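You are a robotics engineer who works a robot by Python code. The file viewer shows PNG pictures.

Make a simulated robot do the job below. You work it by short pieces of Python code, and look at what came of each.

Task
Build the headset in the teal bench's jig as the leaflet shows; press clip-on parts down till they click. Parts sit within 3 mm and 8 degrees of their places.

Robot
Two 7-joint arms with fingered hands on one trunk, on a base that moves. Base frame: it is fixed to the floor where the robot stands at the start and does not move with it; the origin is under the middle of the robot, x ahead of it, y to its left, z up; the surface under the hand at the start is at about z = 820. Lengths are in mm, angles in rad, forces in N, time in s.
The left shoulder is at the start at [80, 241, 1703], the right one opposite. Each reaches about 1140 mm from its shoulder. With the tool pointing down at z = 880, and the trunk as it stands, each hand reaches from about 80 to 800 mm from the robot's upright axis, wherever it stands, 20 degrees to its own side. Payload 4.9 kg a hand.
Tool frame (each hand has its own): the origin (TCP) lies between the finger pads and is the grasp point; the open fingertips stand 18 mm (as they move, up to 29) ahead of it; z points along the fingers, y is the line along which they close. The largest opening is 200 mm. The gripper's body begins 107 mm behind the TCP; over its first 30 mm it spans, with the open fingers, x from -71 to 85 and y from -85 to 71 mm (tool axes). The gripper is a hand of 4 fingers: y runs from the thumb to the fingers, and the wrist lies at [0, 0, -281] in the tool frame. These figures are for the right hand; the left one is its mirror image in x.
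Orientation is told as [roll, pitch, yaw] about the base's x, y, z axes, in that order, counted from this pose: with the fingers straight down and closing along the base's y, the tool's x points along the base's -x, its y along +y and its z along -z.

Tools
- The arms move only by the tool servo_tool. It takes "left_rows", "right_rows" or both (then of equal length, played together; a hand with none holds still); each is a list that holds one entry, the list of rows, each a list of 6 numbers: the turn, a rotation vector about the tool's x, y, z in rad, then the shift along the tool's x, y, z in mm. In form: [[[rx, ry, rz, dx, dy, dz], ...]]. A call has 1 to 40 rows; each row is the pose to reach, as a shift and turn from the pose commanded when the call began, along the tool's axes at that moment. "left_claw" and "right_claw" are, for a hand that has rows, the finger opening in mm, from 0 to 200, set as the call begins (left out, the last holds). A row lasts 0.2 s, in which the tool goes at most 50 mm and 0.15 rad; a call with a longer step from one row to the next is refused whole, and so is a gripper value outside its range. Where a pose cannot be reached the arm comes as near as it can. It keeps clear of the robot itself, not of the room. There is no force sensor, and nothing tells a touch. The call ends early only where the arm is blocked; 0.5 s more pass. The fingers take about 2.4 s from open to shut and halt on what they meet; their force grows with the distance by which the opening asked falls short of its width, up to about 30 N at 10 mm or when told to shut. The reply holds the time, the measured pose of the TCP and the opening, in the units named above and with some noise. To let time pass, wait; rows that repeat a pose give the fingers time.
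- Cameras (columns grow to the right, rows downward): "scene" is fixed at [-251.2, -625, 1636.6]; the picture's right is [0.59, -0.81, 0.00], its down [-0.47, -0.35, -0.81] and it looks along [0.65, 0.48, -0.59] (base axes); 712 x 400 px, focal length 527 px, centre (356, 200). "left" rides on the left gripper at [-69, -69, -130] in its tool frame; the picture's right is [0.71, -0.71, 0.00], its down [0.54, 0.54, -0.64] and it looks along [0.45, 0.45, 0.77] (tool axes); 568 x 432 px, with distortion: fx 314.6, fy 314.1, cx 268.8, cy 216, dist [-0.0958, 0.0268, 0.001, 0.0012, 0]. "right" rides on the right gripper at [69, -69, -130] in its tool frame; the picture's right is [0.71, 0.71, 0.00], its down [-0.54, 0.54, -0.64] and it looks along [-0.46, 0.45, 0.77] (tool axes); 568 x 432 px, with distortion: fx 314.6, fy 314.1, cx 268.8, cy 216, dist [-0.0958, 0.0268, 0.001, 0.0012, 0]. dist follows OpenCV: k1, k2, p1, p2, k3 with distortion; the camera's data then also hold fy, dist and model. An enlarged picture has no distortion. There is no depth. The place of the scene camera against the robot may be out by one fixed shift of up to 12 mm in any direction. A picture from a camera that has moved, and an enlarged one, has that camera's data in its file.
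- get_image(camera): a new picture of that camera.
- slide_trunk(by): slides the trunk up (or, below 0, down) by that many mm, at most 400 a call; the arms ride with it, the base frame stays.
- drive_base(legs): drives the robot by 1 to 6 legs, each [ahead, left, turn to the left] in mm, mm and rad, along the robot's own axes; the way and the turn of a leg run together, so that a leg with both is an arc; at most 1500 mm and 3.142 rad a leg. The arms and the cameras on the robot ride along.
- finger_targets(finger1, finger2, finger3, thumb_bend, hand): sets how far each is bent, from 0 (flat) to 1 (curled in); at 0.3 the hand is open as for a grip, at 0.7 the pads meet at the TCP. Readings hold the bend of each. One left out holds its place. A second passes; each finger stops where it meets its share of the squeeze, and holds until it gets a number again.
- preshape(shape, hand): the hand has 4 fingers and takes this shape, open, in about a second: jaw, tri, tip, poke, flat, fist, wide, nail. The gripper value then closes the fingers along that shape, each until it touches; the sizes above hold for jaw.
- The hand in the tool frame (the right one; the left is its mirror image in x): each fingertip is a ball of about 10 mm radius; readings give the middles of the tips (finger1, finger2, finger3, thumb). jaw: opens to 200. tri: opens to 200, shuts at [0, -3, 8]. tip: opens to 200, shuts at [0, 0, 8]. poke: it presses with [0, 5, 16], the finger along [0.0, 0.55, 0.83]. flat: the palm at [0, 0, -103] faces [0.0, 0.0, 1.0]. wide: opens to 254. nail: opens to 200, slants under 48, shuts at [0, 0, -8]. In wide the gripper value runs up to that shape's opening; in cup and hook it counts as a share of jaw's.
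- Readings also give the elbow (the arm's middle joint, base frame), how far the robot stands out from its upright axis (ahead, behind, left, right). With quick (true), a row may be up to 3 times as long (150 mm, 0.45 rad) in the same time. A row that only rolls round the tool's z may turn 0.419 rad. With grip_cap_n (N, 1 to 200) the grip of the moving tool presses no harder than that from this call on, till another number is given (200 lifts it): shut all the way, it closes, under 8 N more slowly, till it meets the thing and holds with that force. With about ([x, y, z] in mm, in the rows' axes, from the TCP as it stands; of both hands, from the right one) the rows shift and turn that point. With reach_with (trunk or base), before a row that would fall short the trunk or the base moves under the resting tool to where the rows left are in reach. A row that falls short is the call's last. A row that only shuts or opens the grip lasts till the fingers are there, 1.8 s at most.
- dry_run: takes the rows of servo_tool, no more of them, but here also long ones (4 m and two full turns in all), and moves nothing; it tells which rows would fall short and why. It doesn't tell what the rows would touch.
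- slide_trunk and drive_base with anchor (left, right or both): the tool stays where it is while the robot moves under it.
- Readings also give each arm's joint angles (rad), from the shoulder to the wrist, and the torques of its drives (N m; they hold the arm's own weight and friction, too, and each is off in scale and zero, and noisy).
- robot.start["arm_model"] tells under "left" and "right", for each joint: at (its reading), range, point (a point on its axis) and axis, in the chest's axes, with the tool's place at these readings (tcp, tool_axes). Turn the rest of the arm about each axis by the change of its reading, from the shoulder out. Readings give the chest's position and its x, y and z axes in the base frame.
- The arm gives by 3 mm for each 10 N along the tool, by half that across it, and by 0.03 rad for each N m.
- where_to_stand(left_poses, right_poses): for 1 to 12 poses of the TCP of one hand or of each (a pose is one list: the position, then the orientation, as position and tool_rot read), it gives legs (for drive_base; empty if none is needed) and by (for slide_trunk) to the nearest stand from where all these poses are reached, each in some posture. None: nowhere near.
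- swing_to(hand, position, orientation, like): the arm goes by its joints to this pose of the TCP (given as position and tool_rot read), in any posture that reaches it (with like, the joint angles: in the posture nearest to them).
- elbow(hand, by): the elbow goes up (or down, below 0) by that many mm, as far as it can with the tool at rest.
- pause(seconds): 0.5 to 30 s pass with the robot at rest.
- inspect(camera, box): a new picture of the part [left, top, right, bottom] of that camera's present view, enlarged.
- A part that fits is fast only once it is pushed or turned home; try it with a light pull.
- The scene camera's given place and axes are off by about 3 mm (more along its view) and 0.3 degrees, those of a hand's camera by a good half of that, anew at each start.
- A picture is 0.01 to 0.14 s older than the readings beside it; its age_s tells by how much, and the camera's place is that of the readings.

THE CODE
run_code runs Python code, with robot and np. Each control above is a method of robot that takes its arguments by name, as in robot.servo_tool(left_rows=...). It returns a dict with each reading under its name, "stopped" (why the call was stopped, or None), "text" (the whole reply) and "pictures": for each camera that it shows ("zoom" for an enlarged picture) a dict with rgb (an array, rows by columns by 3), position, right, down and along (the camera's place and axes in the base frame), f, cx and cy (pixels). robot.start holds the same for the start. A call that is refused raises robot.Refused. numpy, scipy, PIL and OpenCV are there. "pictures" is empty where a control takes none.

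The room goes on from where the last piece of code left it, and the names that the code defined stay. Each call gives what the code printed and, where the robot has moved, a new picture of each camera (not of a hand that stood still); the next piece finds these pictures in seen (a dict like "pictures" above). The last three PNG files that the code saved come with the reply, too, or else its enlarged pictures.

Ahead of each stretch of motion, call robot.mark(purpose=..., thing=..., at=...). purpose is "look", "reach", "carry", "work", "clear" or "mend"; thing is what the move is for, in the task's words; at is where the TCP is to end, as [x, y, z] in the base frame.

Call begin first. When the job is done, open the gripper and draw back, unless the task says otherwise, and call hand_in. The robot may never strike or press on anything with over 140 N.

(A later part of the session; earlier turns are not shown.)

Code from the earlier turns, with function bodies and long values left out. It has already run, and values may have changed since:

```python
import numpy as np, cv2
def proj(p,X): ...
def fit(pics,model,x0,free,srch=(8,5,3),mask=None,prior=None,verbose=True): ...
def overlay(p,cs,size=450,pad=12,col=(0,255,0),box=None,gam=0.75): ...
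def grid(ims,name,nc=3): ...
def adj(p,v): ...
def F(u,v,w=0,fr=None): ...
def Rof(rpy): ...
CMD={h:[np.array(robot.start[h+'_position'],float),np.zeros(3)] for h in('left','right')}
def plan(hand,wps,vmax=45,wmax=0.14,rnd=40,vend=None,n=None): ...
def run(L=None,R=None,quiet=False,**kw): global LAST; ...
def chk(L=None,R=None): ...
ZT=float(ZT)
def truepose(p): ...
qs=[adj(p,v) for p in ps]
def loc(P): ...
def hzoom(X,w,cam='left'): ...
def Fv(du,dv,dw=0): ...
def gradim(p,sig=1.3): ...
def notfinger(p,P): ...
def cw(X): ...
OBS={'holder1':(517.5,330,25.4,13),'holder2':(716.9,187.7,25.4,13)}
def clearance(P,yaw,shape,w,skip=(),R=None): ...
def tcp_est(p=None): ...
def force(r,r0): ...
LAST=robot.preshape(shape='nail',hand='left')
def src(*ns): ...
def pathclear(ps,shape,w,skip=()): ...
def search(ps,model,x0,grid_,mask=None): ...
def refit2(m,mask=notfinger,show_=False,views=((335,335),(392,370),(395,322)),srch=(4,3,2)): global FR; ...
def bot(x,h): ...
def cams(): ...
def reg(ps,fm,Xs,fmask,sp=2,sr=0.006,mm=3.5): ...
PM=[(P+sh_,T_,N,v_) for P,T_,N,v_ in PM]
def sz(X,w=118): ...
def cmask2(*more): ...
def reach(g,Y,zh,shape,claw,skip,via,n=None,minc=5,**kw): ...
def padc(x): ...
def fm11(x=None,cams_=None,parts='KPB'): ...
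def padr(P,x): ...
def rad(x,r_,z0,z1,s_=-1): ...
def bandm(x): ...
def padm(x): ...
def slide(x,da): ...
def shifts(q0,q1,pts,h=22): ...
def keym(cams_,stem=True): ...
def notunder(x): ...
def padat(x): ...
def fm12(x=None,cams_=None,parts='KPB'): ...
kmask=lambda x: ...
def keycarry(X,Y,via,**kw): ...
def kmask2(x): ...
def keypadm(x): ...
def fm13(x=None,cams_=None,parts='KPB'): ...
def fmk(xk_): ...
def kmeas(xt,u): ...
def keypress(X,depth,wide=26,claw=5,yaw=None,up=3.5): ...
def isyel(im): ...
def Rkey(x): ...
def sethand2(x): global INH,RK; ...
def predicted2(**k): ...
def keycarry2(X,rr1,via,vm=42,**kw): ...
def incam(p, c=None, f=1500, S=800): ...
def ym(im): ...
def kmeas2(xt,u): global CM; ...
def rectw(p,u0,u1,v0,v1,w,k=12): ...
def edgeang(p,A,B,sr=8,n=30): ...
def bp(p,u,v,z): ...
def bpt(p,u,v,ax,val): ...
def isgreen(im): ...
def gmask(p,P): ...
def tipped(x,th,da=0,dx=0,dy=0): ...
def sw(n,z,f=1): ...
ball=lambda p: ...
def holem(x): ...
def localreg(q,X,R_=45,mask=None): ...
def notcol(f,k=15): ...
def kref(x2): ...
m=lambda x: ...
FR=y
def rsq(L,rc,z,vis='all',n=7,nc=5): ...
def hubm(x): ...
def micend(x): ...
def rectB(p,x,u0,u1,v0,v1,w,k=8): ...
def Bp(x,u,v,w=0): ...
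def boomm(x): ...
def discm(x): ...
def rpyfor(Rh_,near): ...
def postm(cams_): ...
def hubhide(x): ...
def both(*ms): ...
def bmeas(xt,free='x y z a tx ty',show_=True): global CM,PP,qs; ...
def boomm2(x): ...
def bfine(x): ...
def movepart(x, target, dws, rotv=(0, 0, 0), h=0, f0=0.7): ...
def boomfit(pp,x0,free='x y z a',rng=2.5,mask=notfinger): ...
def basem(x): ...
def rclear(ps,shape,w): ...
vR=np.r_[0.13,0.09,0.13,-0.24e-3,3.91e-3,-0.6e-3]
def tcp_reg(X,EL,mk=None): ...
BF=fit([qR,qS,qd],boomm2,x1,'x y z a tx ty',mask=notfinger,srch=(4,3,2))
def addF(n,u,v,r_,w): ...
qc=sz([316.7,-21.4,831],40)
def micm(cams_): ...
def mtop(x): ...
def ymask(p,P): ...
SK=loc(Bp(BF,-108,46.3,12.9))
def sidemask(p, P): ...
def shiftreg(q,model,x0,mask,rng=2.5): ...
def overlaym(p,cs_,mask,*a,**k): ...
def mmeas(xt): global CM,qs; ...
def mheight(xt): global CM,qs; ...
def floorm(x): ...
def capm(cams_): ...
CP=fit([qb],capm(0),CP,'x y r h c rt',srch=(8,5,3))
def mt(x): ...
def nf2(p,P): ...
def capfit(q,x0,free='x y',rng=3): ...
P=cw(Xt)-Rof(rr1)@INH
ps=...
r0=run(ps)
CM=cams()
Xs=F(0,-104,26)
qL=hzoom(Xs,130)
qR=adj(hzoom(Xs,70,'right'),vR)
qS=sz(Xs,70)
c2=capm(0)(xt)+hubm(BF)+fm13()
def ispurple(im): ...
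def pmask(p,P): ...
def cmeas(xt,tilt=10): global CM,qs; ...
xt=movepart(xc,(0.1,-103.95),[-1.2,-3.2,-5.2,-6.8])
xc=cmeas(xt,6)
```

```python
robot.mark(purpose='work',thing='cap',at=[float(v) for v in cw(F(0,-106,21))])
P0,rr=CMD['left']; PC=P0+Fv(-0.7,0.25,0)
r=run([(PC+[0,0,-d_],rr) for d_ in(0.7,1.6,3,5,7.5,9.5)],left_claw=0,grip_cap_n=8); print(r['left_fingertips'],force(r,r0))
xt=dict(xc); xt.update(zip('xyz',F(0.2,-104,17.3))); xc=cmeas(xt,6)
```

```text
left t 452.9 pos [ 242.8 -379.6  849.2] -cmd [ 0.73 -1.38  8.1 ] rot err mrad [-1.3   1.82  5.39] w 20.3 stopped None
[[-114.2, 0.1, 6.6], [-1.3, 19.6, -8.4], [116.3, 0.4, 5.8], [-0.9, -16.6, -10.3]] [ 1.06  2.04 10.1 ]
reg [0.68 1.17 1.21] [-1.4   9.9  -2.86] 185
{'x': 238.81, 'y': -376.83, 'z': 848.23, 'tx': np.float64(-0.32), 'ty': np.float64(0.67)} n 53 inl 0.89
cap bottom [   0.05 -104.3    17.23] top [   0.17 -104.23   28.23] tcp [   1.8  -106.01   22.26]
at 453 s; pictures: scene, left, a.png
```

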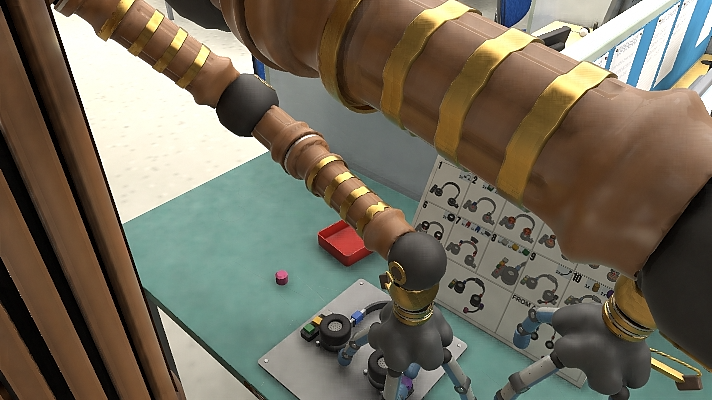

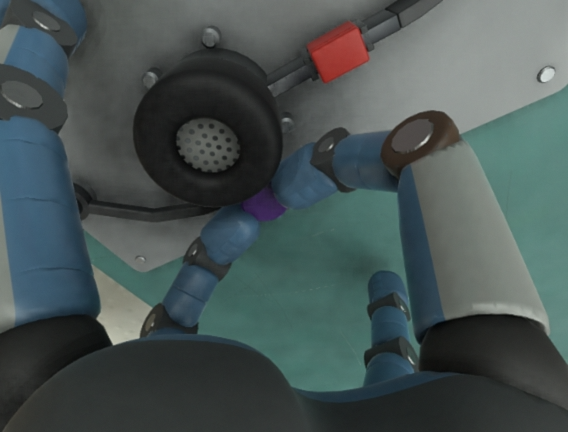

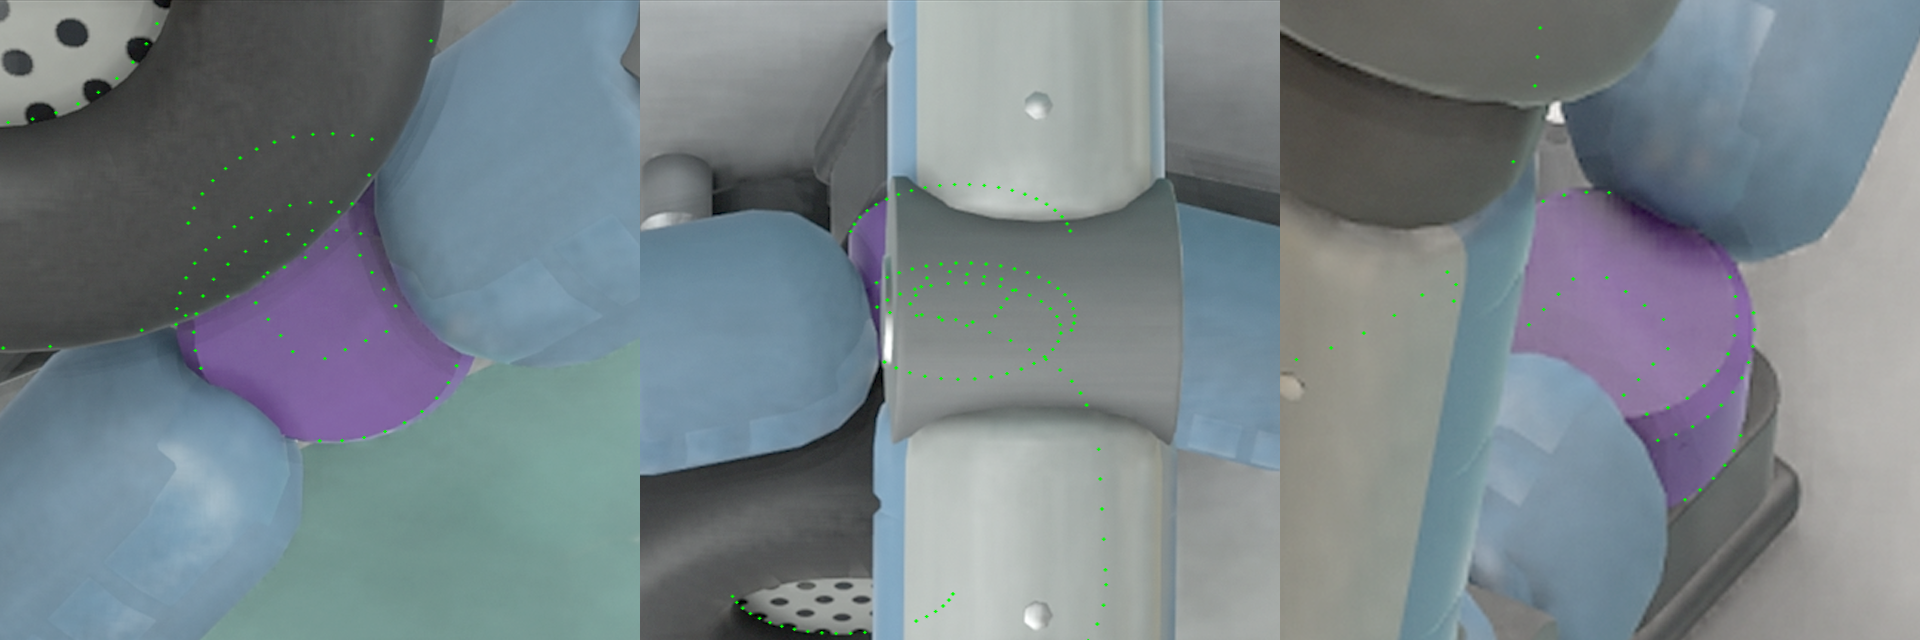

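```python
q0=qs; P0,rr=CMD['left']
r=run([(P0+[0,0,d_],rr) for d_ in(3.5,7,8.7)]); print(r['left_fingertips'],force(r,r0))
qR=adj(hzoom(Xs,70,'right'),vR); qS=sz(Xs,70)
xc2=capfit([qS,qR],xc,'z',3) if 0 else fit([qS,qR],capm(0),search([qS,qR],capm(0),xc,dict(z=np.arange(-1,4,.2)),both(pmask,sidemask)),'x y z',mask=both(pmask,sidemask),srch=(4,3,2),prior=dict(x=.5,y=.5)); print('cap',loc(bot(xc2,0)))
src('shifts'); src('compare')
grid([overlay(q0[1],hubm(BF),640,box=(*proj(qS,Xs),170),gam=0.6),overlay(qS,hubm(BF),640,box=(*proj(qS,Xs),170),gam=0.6),overlay(qR,hubm(BF)+fm13(),640,box=(284,216,216),gam=0.6)],'a.png',3)
```

```text
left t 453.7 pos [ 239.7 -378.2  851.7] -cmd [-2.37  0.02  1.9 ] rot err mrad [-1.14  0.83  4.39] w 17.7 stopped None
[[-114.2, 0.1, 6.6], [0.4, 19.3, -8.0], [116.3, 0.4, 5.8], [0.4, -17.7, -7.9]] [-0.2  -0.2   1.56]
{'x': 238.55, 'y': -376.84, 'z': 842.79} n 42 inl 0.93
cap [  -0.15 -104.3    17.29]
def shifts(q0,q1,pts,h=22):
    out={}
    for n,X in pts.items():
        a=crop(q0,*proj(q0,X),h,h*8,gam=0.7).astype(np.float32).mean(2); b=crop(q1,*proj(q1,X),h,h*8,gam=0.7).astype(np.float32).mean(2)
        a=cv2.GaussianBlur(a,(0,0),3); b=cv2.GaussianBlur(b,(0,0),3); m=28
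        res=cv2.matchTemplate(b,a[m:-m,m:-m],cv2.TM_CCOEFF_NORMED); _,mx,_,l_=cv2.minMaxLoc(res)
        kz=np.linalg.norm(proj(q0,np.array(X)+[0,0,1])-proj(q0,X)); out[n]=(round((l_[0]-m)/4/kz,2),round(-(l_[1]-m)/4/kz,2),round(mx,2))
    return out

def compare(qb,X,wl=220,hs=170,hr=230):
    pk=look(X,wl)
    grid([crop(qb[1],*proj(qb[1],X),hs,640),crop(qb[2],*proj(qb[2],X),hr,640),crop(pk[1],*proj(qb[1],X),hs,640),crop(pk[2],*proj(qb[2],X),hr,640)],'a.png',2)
at 454 s; pictures: scene, a.png
```

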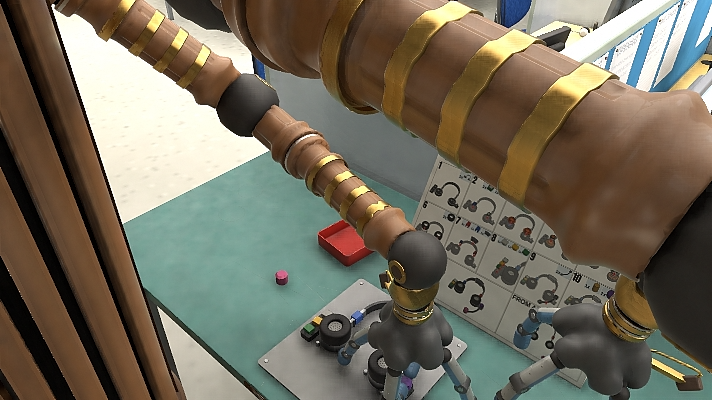

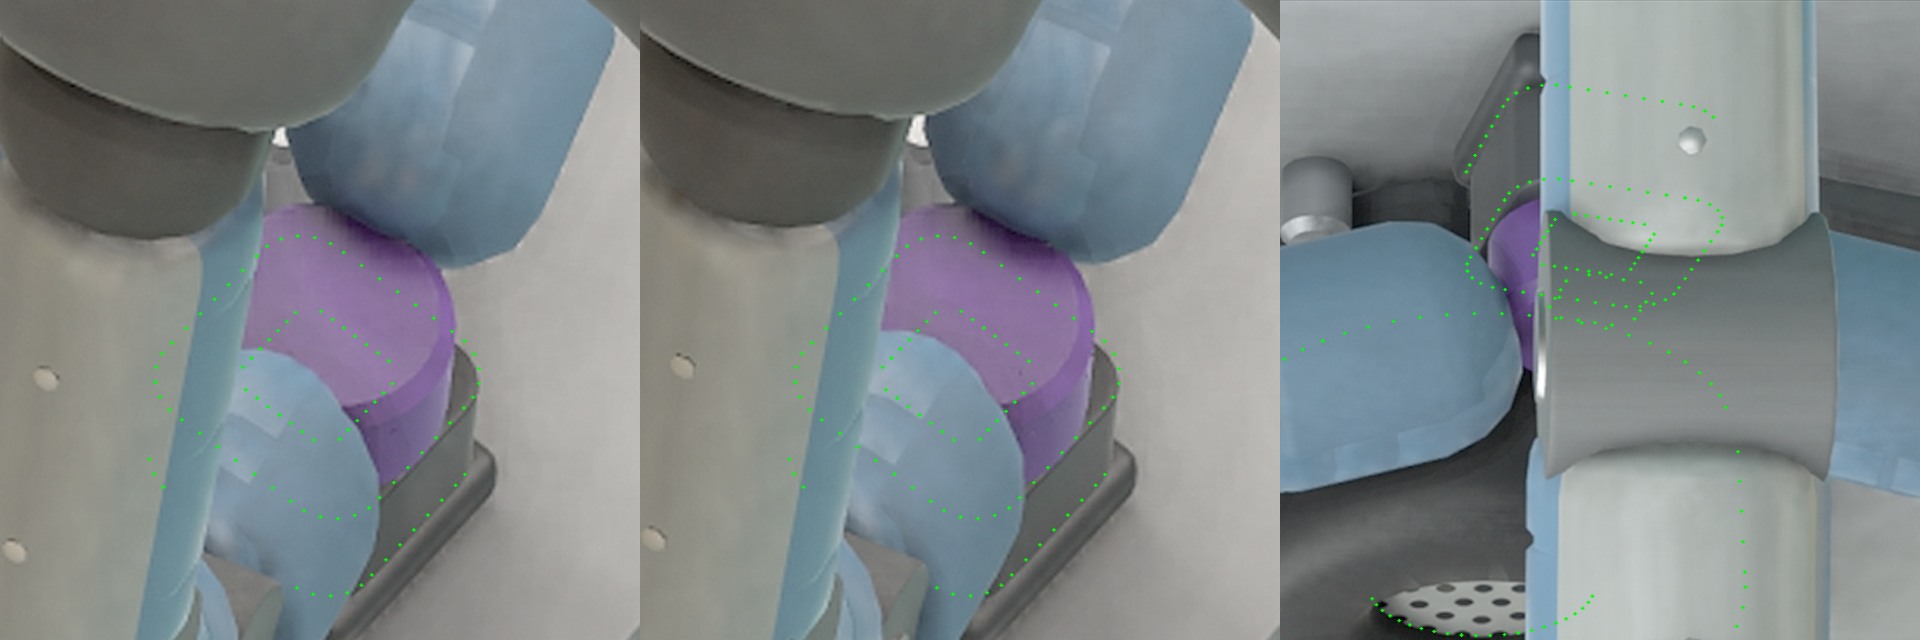

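```python
P0,rr=CMD['left']; qA=[qS,qR]
r=run([(P0+[0,0,d_],rr) for d_ in(1.6,2.8)]); print(r['left_fingertips'],force(r,r0))
qR=adj(hzoom(Xs,70,'right'),vR); qS=sz(Xs,70)
print(shifts(qA[0],qS,dict(cap=F(5,-114,26),hub=F(10,-115,14),base=F(12,-117,3))),shifts(qA[1],qR,dict(base=F(12,-117,3),hub=F(11,-114,12),pin=F(25.7,-81,6))))
grid([overlay(qA[0],hubm(BF),640,box=(*proj(qS,Xs),170),gam=0.6),overlay(qS,hubm(BF),640,box=(*proj(qS,Xs),170),gam=0.6),overlay(qR,hubm(BF)+fm13(),640,box=(284,216,216),gam=0.6)],'a.png',3)
```

```text
left t 454.3 pos [ 241.6 -378.7  853. ] -cmd [-0.47 -0.48  0.4 ] rot err mrad [-1.3   1.82  4.39] w 16.9 stopped None
[[-114.2, 0.1, 6.6], [0.4, 19.3, -8.0], [116.3, 0.4, 5.8], [0.4, -17.7, -7.9]] [ 0.01  0.   -0.51]
{'cap': (np.float64(0.07), np.float64(1.94), 0.98), 'hub': (np.float64(0.14), np.float64(1.97), 0.99), 'base': (np.float64(0.21), np.float64(2.0), 0.99)} {'base': (np.float64(-0.05), np.float64(-1.31), 0.95), 'hub': (np.float64(-0.05), np.float64(-1.28), 1.0), 'pin': (np.float64(0.19), np.float64(0.05), 0.98)}
at 454 s; pictures: scene, a.png
```

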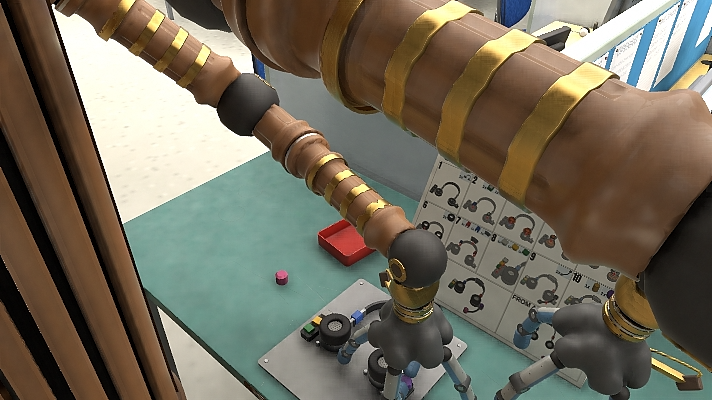

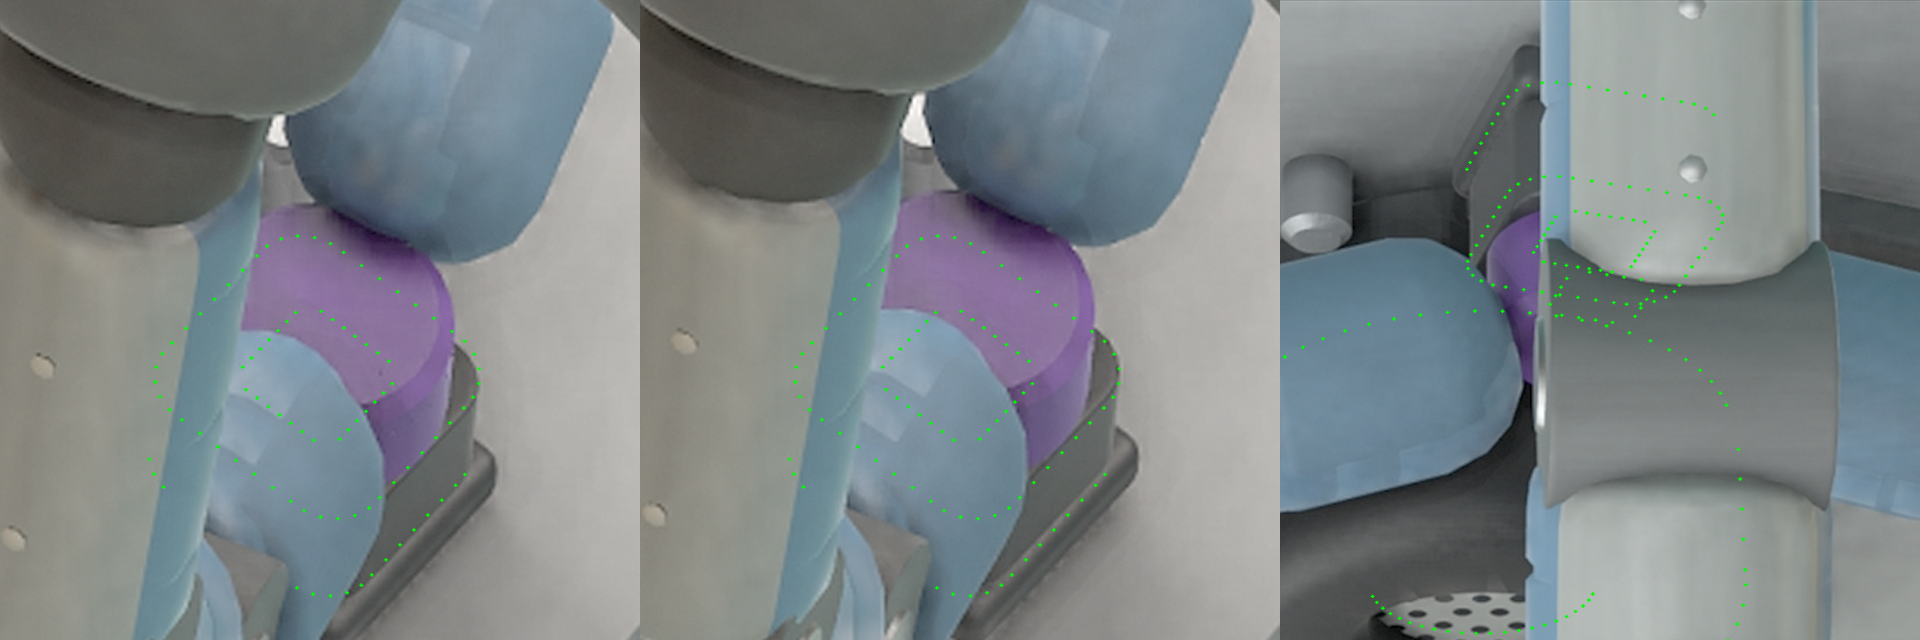

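```python
P0,rr=CMD['left']
r=run([(P0+[0,0,-2.2],rr),(P0+[0,0,-3.8],rr)],quiet=True); P0,rr=CMD['left']
robot.mark(purpose='clear',thing='cap',at=[float(v) for v in P0+[0,0,40]])
r=run([(P0+Fv(0,v_,d_),rr) for v_,d_ in((0,0),(0,1),(-0.5,7),(-1.5,20),(-1.5,40))],left_claw=40,grip_cap_n=20,quiet=True)
FO=dict(x=316.7,y=-21.4,z=ZT,r=13.,h=23.,c=4.,rt=9.,tx=0.,ty=0.,a=0.)
FO=search([qc],capm(0),FO,dict(x=np.arange(-2,2.1,.3),y=np.arange(-2,2.1,.3),h=np.arange(-1.5,1.6,.5)),None); FO=fit([qc],capm(0),FO,'x y r h c rt',srch=(8,5,3))
Yf=np.radians(-247); OBS['post']=(*OBS['post'][:2],15,35)
robot.mark(purpose='reach',thing='foam',at=[FO['x'],FO['y'],828.5])
P0,rr=CMD['left']
r=reach(FO,Yf,853,'nail',40,('foam',),[(np.array([P0[0]+3,P0[1]+15,915.]),rr)])
CM=cams(); X=bot(FO,-12); q=hzoom(X,150)
xl=capfit([q],FO); print(truepose(q)[0],tcp_est())
grid([overlay(qc,capm(0)(FO),600,gam=0.7),overlay(q,capm(0)(xl),600,box=(284,216,216),gam=0.7)],'a.png',2)
```

```text
{'x': 316.26, 'y': -20.73, 'r': 12.95, 'h': 22.94, 'c': 3.99, 'rt': 8.96} n 82 inl 0.98
12 rows (24.0, 'stackL') every row is in reach
left t 460.3 pos [318.9 -20.6 852.3] -cmd [-0.66 -0.47  0.3 ] rot err mrad [ 2.91  3.39 -6.22] w 39.8 stopped None
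[[-145.9, -0.2, -12.4], [0.3, 28.9, -8.2], [142.8, 0.0, -10.5], [-0.2, -30.6, -8.3]]
{'x': 317.37, 'y': -20.79} n 76 inl 0.97
[318.38 -21.7  852.77] [318.26 -20.68 852.82]
at 460 s; pictures: scene, left, a.png
```

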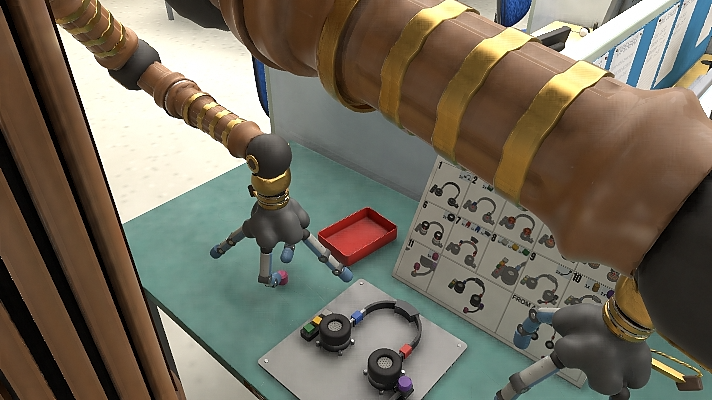

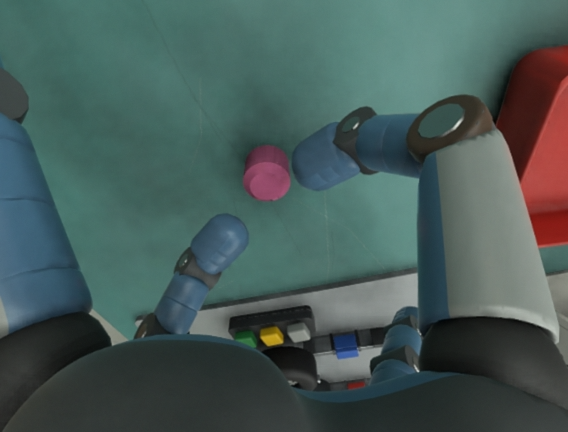

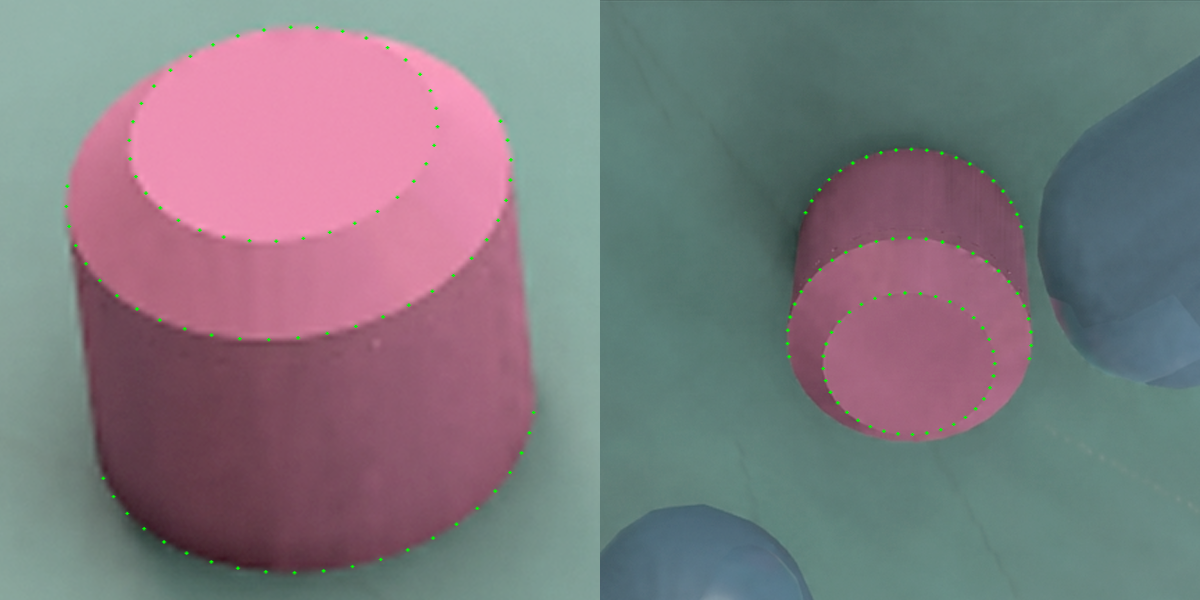

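```python
P0,rr=CMD['left']; r0=LAST; Tq=truepose(q)[0]; Pd=P0+np.array([xl['x'],xl['y'],ZT+8.5])-Tq-Rof(rr)@np.array([0,-0.4,0]); print(Pd-P0)
r=run([(P0+(Pd-P0)*[fx,fx,f],rr) for fx,f in((0.8,0.16),(1,0.48),(1,0.8),(1,0.95),(1,1))]); print(r['left_fingertips'],force(r,r0))
q=hzoom(X,150); Tq=truepose(q)[0]; xl=capfit([q],xl); e=Rof(rr).T@(bot(xl,0)-Tq); print('in tool',e)
assert abs(e[0])<2 and abs(e[1])<2.2
P0,rr=CMD['left']; r=run([(P0,rr)],left_claw=0,grip_cap_n=4); print(r['left_fingertips'],r['left_bend'])
CM=cams(); q=hzoom(X,150); Tq=truepose(q)[0]; xl=capfit([q],xl); INH=Rof(rr).T@(bot(xl,0)-Tq); print('in tool',INH)
grid([overlay(q,capm(0)(xl),600,box=(284,216,216),gam=0.7)],'a.png',1)
BFl=dict(BF); Bl=loc(bot(BF,0)); Ba=BF['a']-FR['a']
refit2(lambda x:fm13(x,CM[1:]),cmask2(),True)
BF.update(zip('xyz',F(*Bl))); BF['a']=FR['a']+Ba
ER=[F(0,-104,15),F(25,-75,15),F(60,-60,20),F(-25,-70,15)]; R=[hzoom(E,110,'right') for E in ER]
for q_ in R: gradim(q_); notfinger(q_,ER[0][None])
vR=reg(R,fm13()+PM+hubm(BF),ER,both(cmask2(),notcol(ispurple,9)))
qd=adj(hzoom(F(-108,-58,15),60,'right'),vR); xd=fit([qd],micend,BF,'x y',mask=both(notfinger,notcol(isyel,9)),srch=(5,3,2)); print(loc(Bp(xd,-107.9,46.3,12.9)),SK)
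grid([overlay(qd,micend(BF),600,box=(284,216,216),gam=0.6)],'c.png',1)
```

```text
[ -1.38   0.75 -25.  ]
left t 461.5 pos [317.4 -19.7 828.6] -cmd [-0.78 -0.32  1.6 ] rot err mrad [ 2.91  3.39 -6.22] w 39.8 stopped None
[[-145.9, -0.2, -12.4], [0.3, 28.9, -8.2], [142.8, 0.0, -10.5], [-0.2, -30.6, -8.3]] [0.18 0.34 0.35]
{'x': 318.63, 'y': -20.63} n 78 inl 0.95
in tool [ 0.79 -1.64  9.07]
left t 463.0 pos [317.3 -19.6 828.8] -cmd [-0.88 -0.22  1.8 ] rot err mrad [ 2.91  3.39 -6.22] w 21.1 stopped None
[[-134.2, -0.4, -4.0], [0.3, 20.7, -7.5], [133.1, -0.2, -4.1], [0.9, -20.0, -8.8]] [0.13, 0.71, 0.13, 0.6]
{'x': 317.9, 'y': -21.22} n 56 inl 0.93
in tool [ 1.12 -0.76  9.2 ]
{'x': 249.4, 'y': -272.81, 'a': np.float64(-6.07)} n 491 inl 0.83
reg [1.4  0.68 0.54] [-1.65  4.8   2.  ] 799
{'x': 238.74, 'y': -375.77} n 50 inl 0.94
[-107.58  -57.15   18.26] [-107.41  -57.61   18.26]
at 463 s; pictures: scene, left, a.png, b.png, c.png
```

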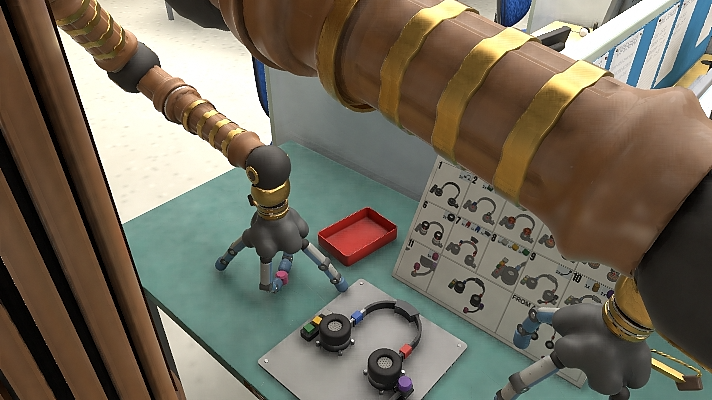

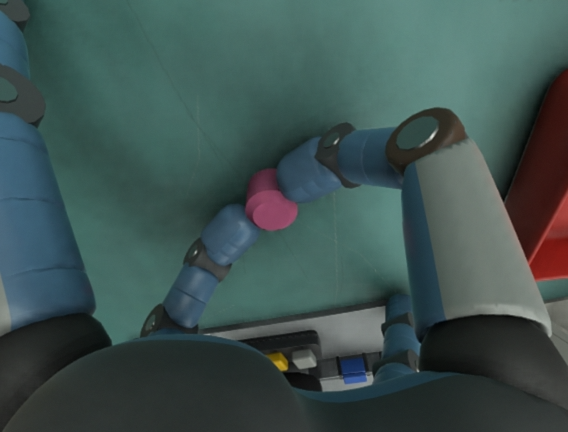

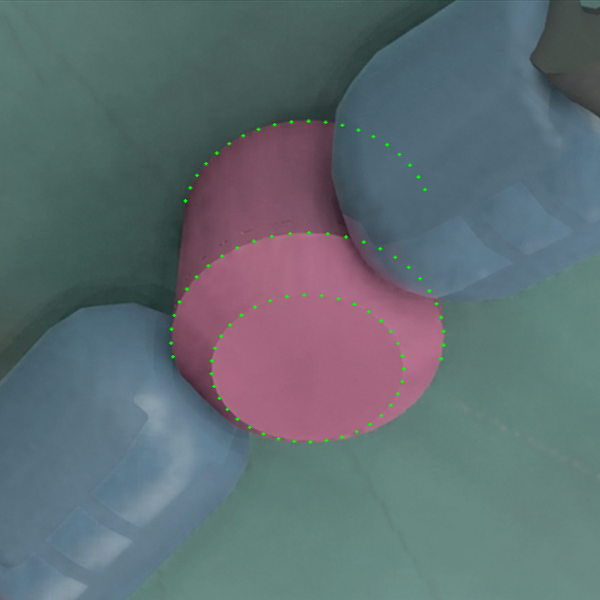

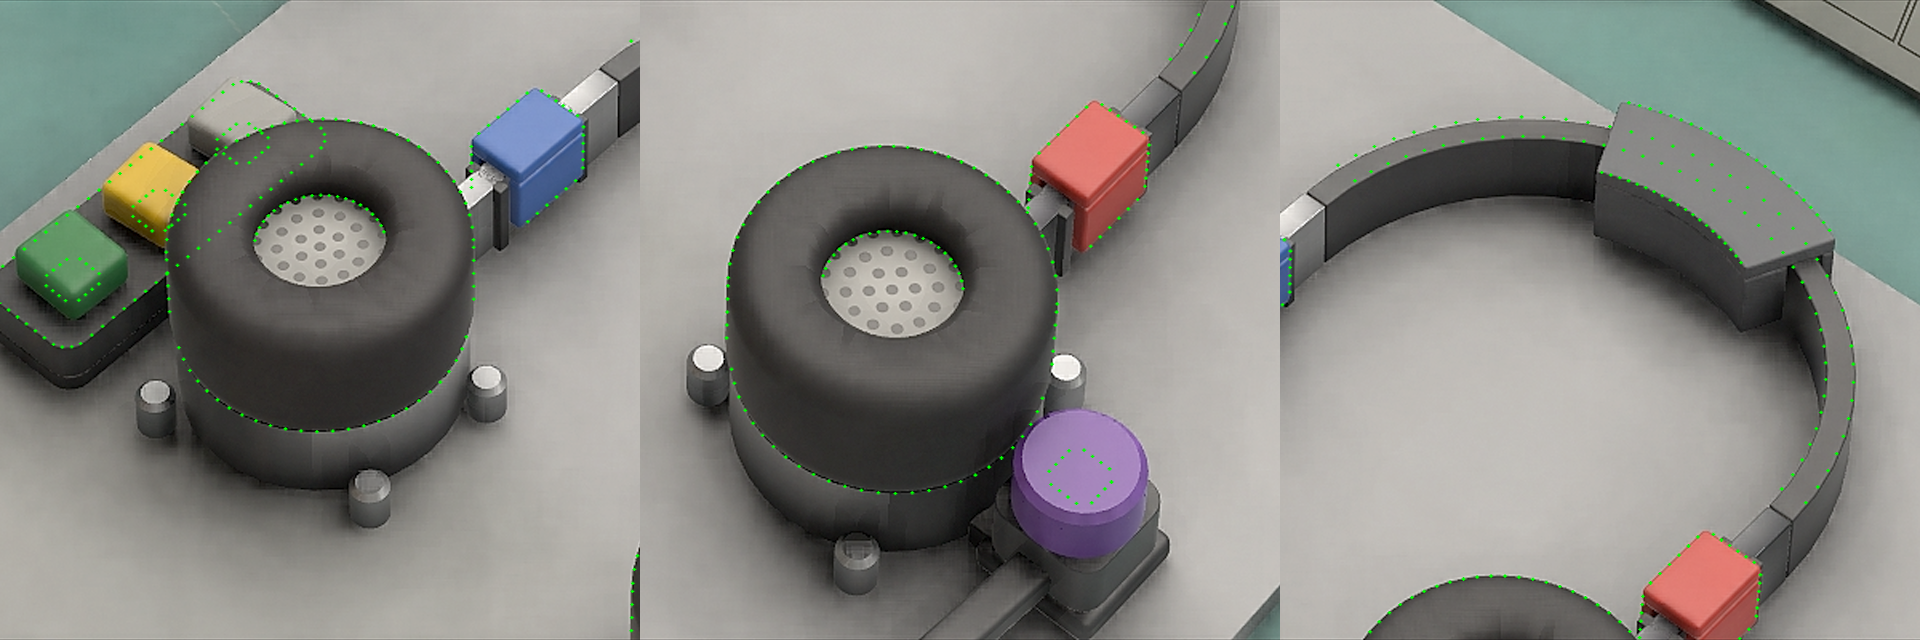

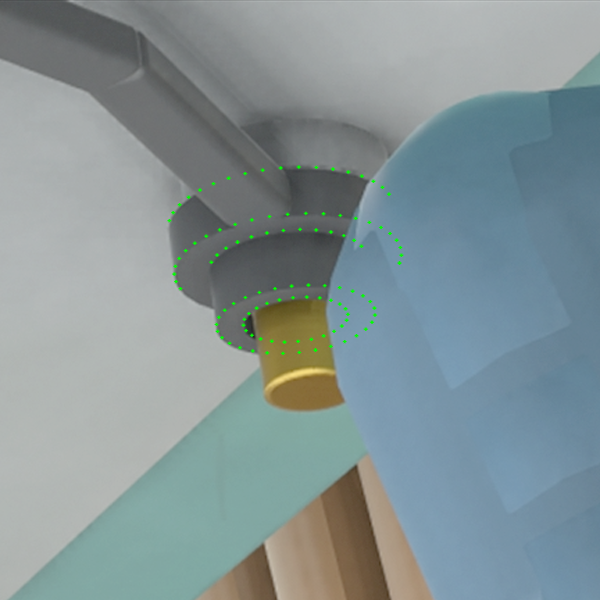

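```python
BF=xd; SK=loc(Bp(BF,-107.9,46.3,12.9)); RK=Rof(rr).T@np.eye(3); OBS.pop('foam',None)
rr1=np.array([0,0,np.radians(-232)]); Xt=F(SK[0],SK[1],30.5); P=cw(Xt)-Rof(rr1)@INH; P0,rr=CMD['left']
ps=[(P0+[0,0,3],rr),(P0+[0,0,11],rr)]; sv=CMD['left']; CMD['left']=list(ps[-1])
ps+=plan('left',[(np.array([P0[0]-14,P0[1]-16,908.]),rr),(np.array([P[0]+14,P[1]+30,908.]),rr1),(P+[0.5,1.5,12],rr1)],vmax=42,rnd=45)+[(P+[0,0.5,5],rr1),(P+[0,0.1,1.3],rr1),(P,rr1)]; CMD['left']=sv
cl=pathclear(ps,'nail',22,('socket',)); c=chk(ps); print(len(ps),cl,c[:22],clearance(F(SK[0],SK[1],19),rr1[2],'nail',38,('socket',)))
assert 'every row' in c and min(cl)[0]>5
robot.mark(purpose='carry',thing='foam',at=[float(v) for v in P])
r0=run(ps); print(r0['left_fingertips'])
xt=predicted2(**{k:FO[k] for k in('r','h','c','rt')}); CM=cams(); Xs=F(SK[0],SK[1],28)
qL=hzoom(Xs,170); qR=adj(hzoom(Xs,75,'right'),vR); c2=capm(0)(xt)+micend(BF)
grid([overlay(qL,c2,800,box=(284,216,216),gam=0.6),overlay(qR,c2,800,box=(284,216,216),gam=0.6)],'a.png',2)
```

```text
17 [(57.0, 'arc76'), (58.0, 'arc76'), (56.0, 'keys24'), (56.0, 'keys24'), (57.0, 'keys24'), (40.0, 'stackL'), (31.0, 'stackL'), (35.0, 'stackL'), (27.0, 'stackR'), (23.0, 'stackR'), (23.0, 'stackR'), (28.0, 'stackR'), (23.0, 'post'), (23.0, 'post'), (21.0, 'post'), (20.0, 'post'), (20.0, 'post')] every row is in reach
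 (18.0, 'post')
left t 466.9 pos [ 138.2 -319.2  866.4] -cmd [-0.58 -1.15  2.  ] rot err mrad [-1.58 -1.23 -2.02] w 20.8 stopped None
[[-125.8, -0.3, 1.3], [0.3, 20.7, -7.5], [128.1, 0.2, 0.8], [0.9, -20.0, -8.8]]
at 467 s; pictures: scene, left, a.png
```

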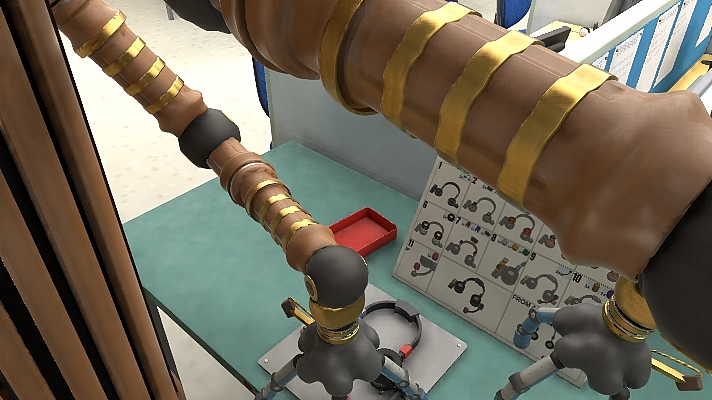

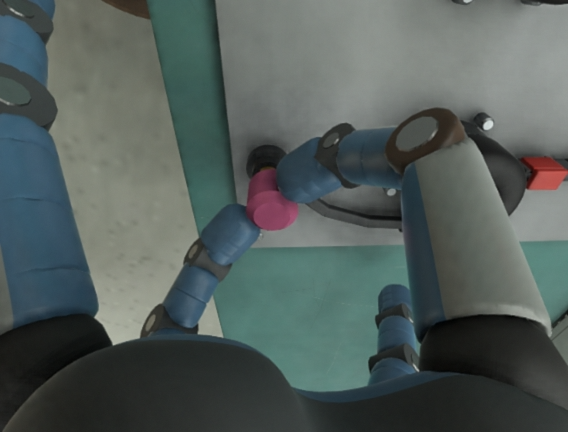

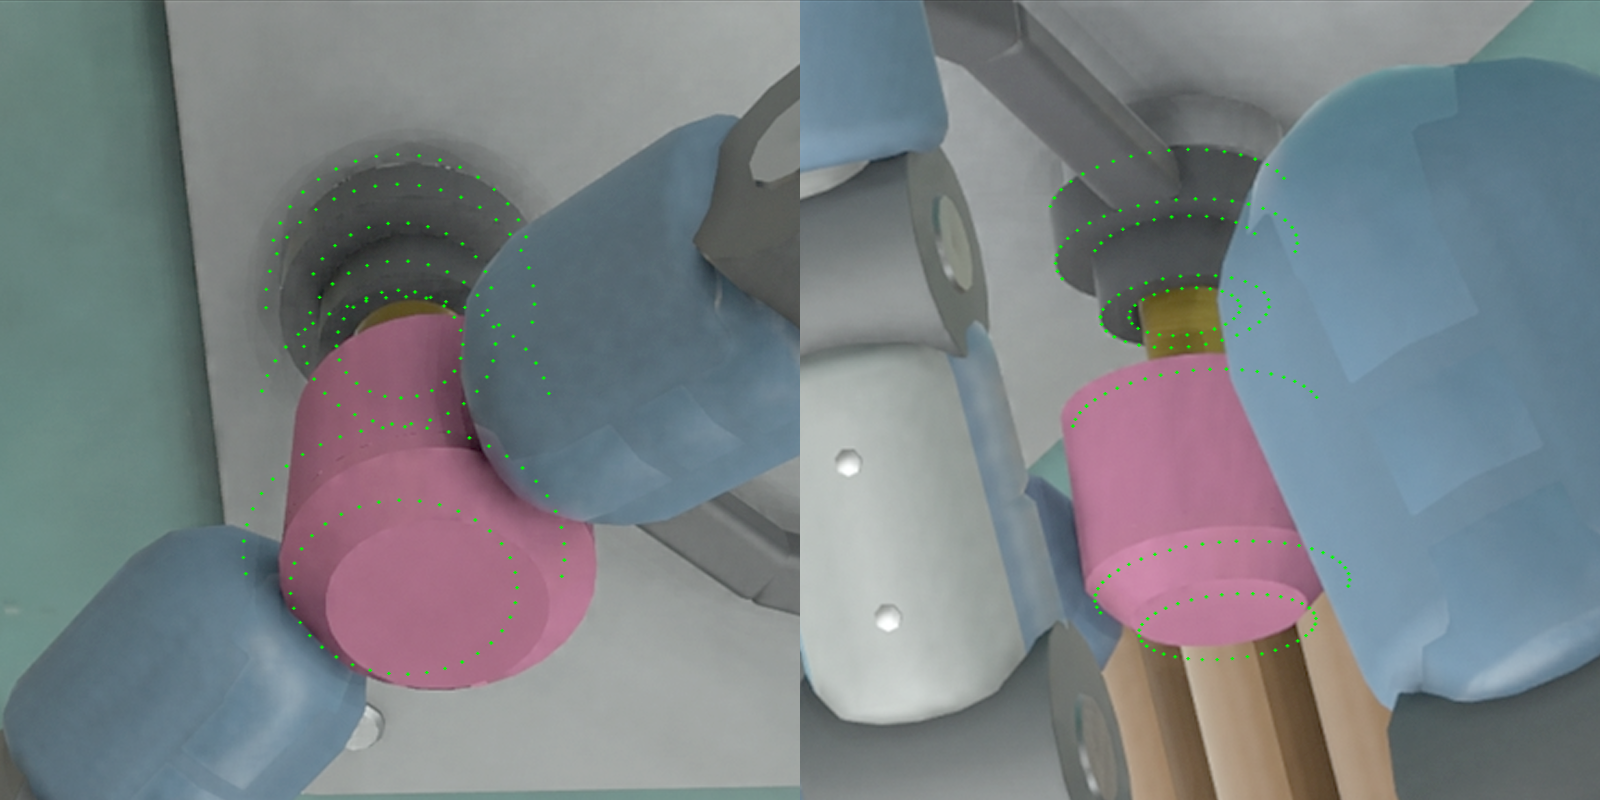

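```python
def ispink(im):
    im=im.astype(float); return (im[...,0]>im[...,1]*1.35+5)&(im[...,2]>im[...,1]*1.1)
def kmask(p,P):
    if '_km' not in p: p['_km']=cv2.dilate(ispink(p['rgb']).astype(np.uint8),np.ones((7,7),np.uint8))
    uv=proj(p,P).astype(int); H,W=p['_km'].shape
    return (p['_km'][np.clip(uv[:,1],0,H-1),np.clip(uv[:,0],0,W-1)]>0)&nf2(p,P)
def fmeas(xt,tilt=5,vL=None):
    global qs,CM
    CM=cams(); Xq=bot(xt,-5); qL=hzoom(Xq,170); qR=adj(hzoom(Xq,75,'right'),vR)
    qL=shiftreg(qL,micend,BF,both(nf2,notcol(ispink,9),notcol(isyel,9))) if vL is None else adj(qL,vL); qs=[qL,qR]
    def cen(x):
        y=dict(x); y.update(zip('xyz',bot(x,11.5))); return capm(0)(y)
    x=dict(xt); x.update(zip('xyz',bot(xt,-11.5)))
    for rg_,tl in((3,tilt),(1.2,tilt/2)):
        x=search(qs,cen,x,{k:np.arange(-rg_,rg_+.01,rg_/6) for k in 'xyz'},kmask)
        x=search(qs,cen,x,{k:np.radians(np.arange(-tl,tl+.01,1.)) for k in('tx','ty')},kmask)
    x=fit(qs,cen,x,'x y z tx ty',mask=kmask,srch=(6,4,3,2)); x.update(zip('xyz',bot(x,11.5)))
    print('foam bottom',loc(bot(x,0)),'top',loc(bot(x,-23)),'socket',SK)
    c2=capm(0)(x)+micend(BF); grid([overlaym(qL,c2,nf2,800,box=(284,216,216),gam=0.6),overlaym(qR,c2,nf2,800,box=(284,216,216),gam=0.6)],'a.png',2)
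    return x
xf=fmeas(xt)
```

```text
{'x': 1.29, 'y': 1.92} n 60 inl 0.55
{'x': 138.3, 'y': -322.32, 'z': 868.03, 'tx': np.float64(0.53), 'ty': np.float64(-0.76)} n 99 inl 0.82
foam bottom [-105.1   -60.87   31.03] top [-105.38  -61.11   54.03] socket [-107.58  -57.15   18.26]
at 467 s; pictures: a.png
```

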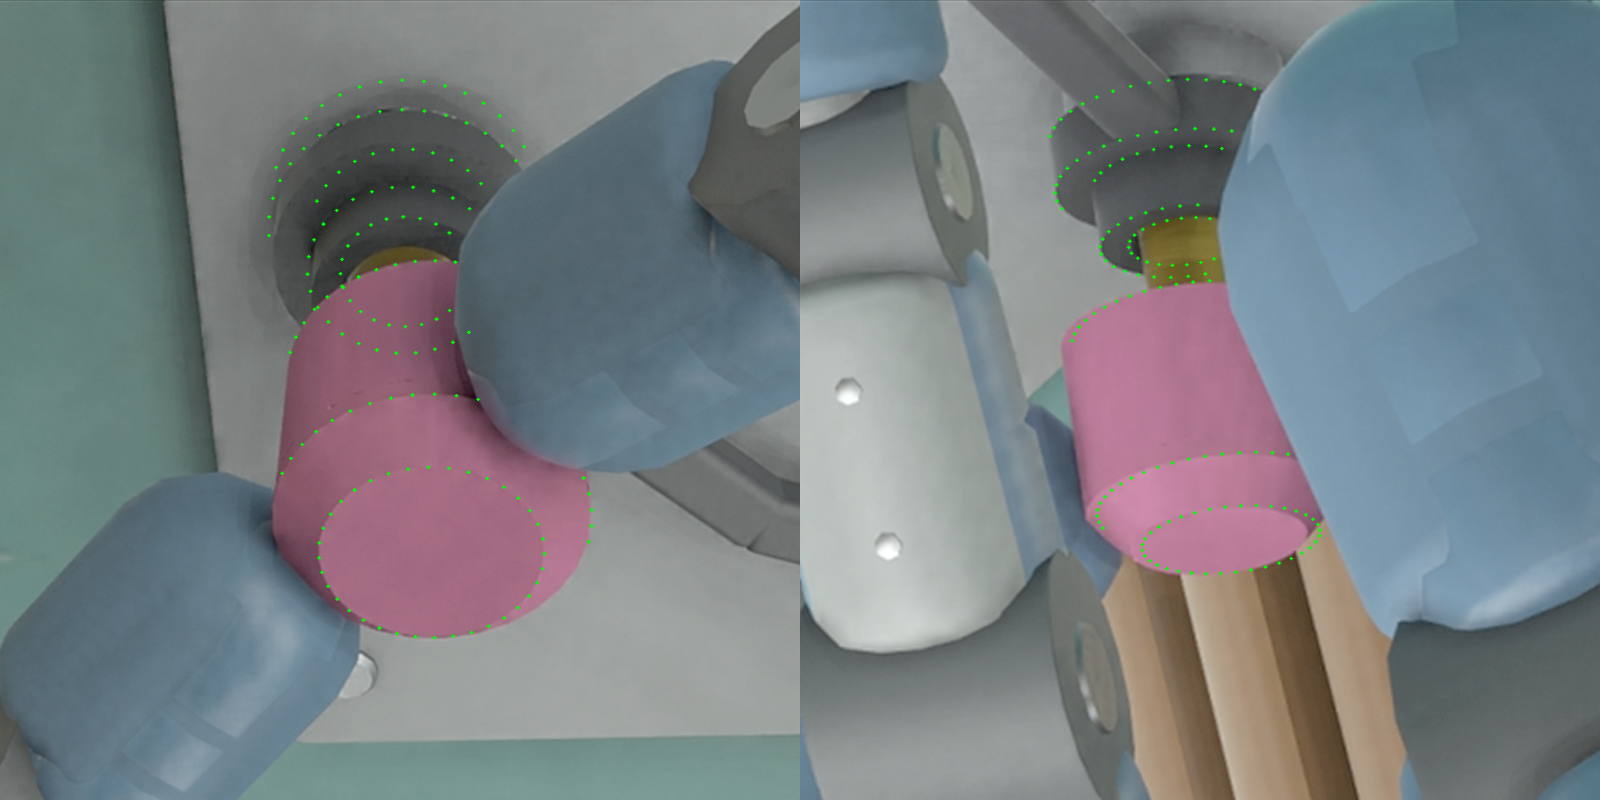

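```python
def shiftreg(q,model,x0,mask,rng=1.0,s0=(1.5,-1.1)):
    def m(x): return [(P+[x['x'],x['y'],0],T,N,v) for P,T,N,v in model(x0)]
    x=search([q],m,dict(x=s0[0],y=s0[1]),dict(x=np.arange(-rng,rng+.01,0.2),y=np.arange(-rng,rng+.01,0.2)),mask)
    x=fit([q],m,x,'x y',mask=mask,srch=(5,3,2),prior=dict(x=0.7,y=0.7)); return adj(q,np.r_[-x['x'],-x['y'],0,0,0,0])
xf=fmeas(xt)
```

```text
{'x': 1.16, 'y': -1.24} n 44 inl 0.93
{'x': 138.38, 'y': -319.71, 'z': 867.19, 'tx': np.float64(0.75), 'ty': np.float64(-0.75)} n 124 inl 0.94
foam bottom [-105.3   -58.22   30.19] top [-105.57  -58.55   53.19] socket [-107.58  -57.15   18.26]
at 467 s; pictures: a.png
```

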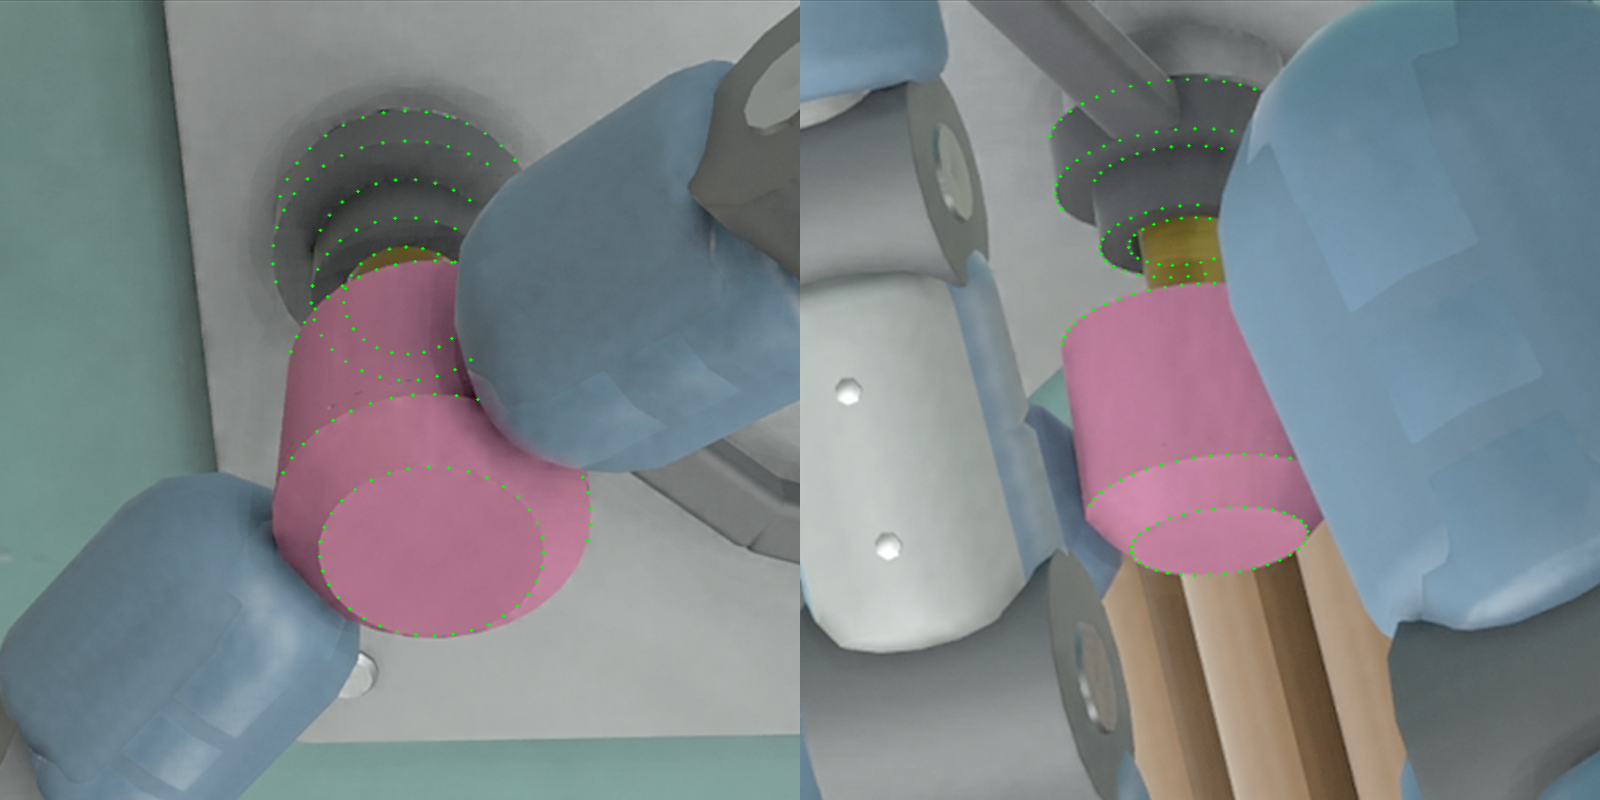

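```python
xt=movepart(xf,SK[:2],[-0.7,-3.5,-7.5,-10],f0=0.85)
xf=fmeas(xt,3)
```

```text
shift [-2.28  1.06]
left t 467.9 pos [ 136.4 -317.   855. ] -cmd [-0.23 -0.25  0.6 ] rot err mrad [-0.35 -2.81 -2.02] w 20.8 stopped None
[[-125.8, -0.3, 1.3], [0.3, 20.7, -7.5], [128.1, 0.2, 0.8], [0.9, -20.0, -8.8]] force [ 0.25 -0.14 -0.47]
{'x': 1.07, 'y': -0.99} n 19 inl 1.00
{'x': 136.3, 'y': -317.88, 'z': 857.0, 'tx': np.float64(0.77), 'ty': np.float64(-0.85)} n 109 inl 0.96
foam bottom [-107.55  -56.61   20.  ] top [-107.85  -56.95   43.  ] socket [-107.58  -57.15   18.26]
at 468 s; pictures: scene, left, a.png
```

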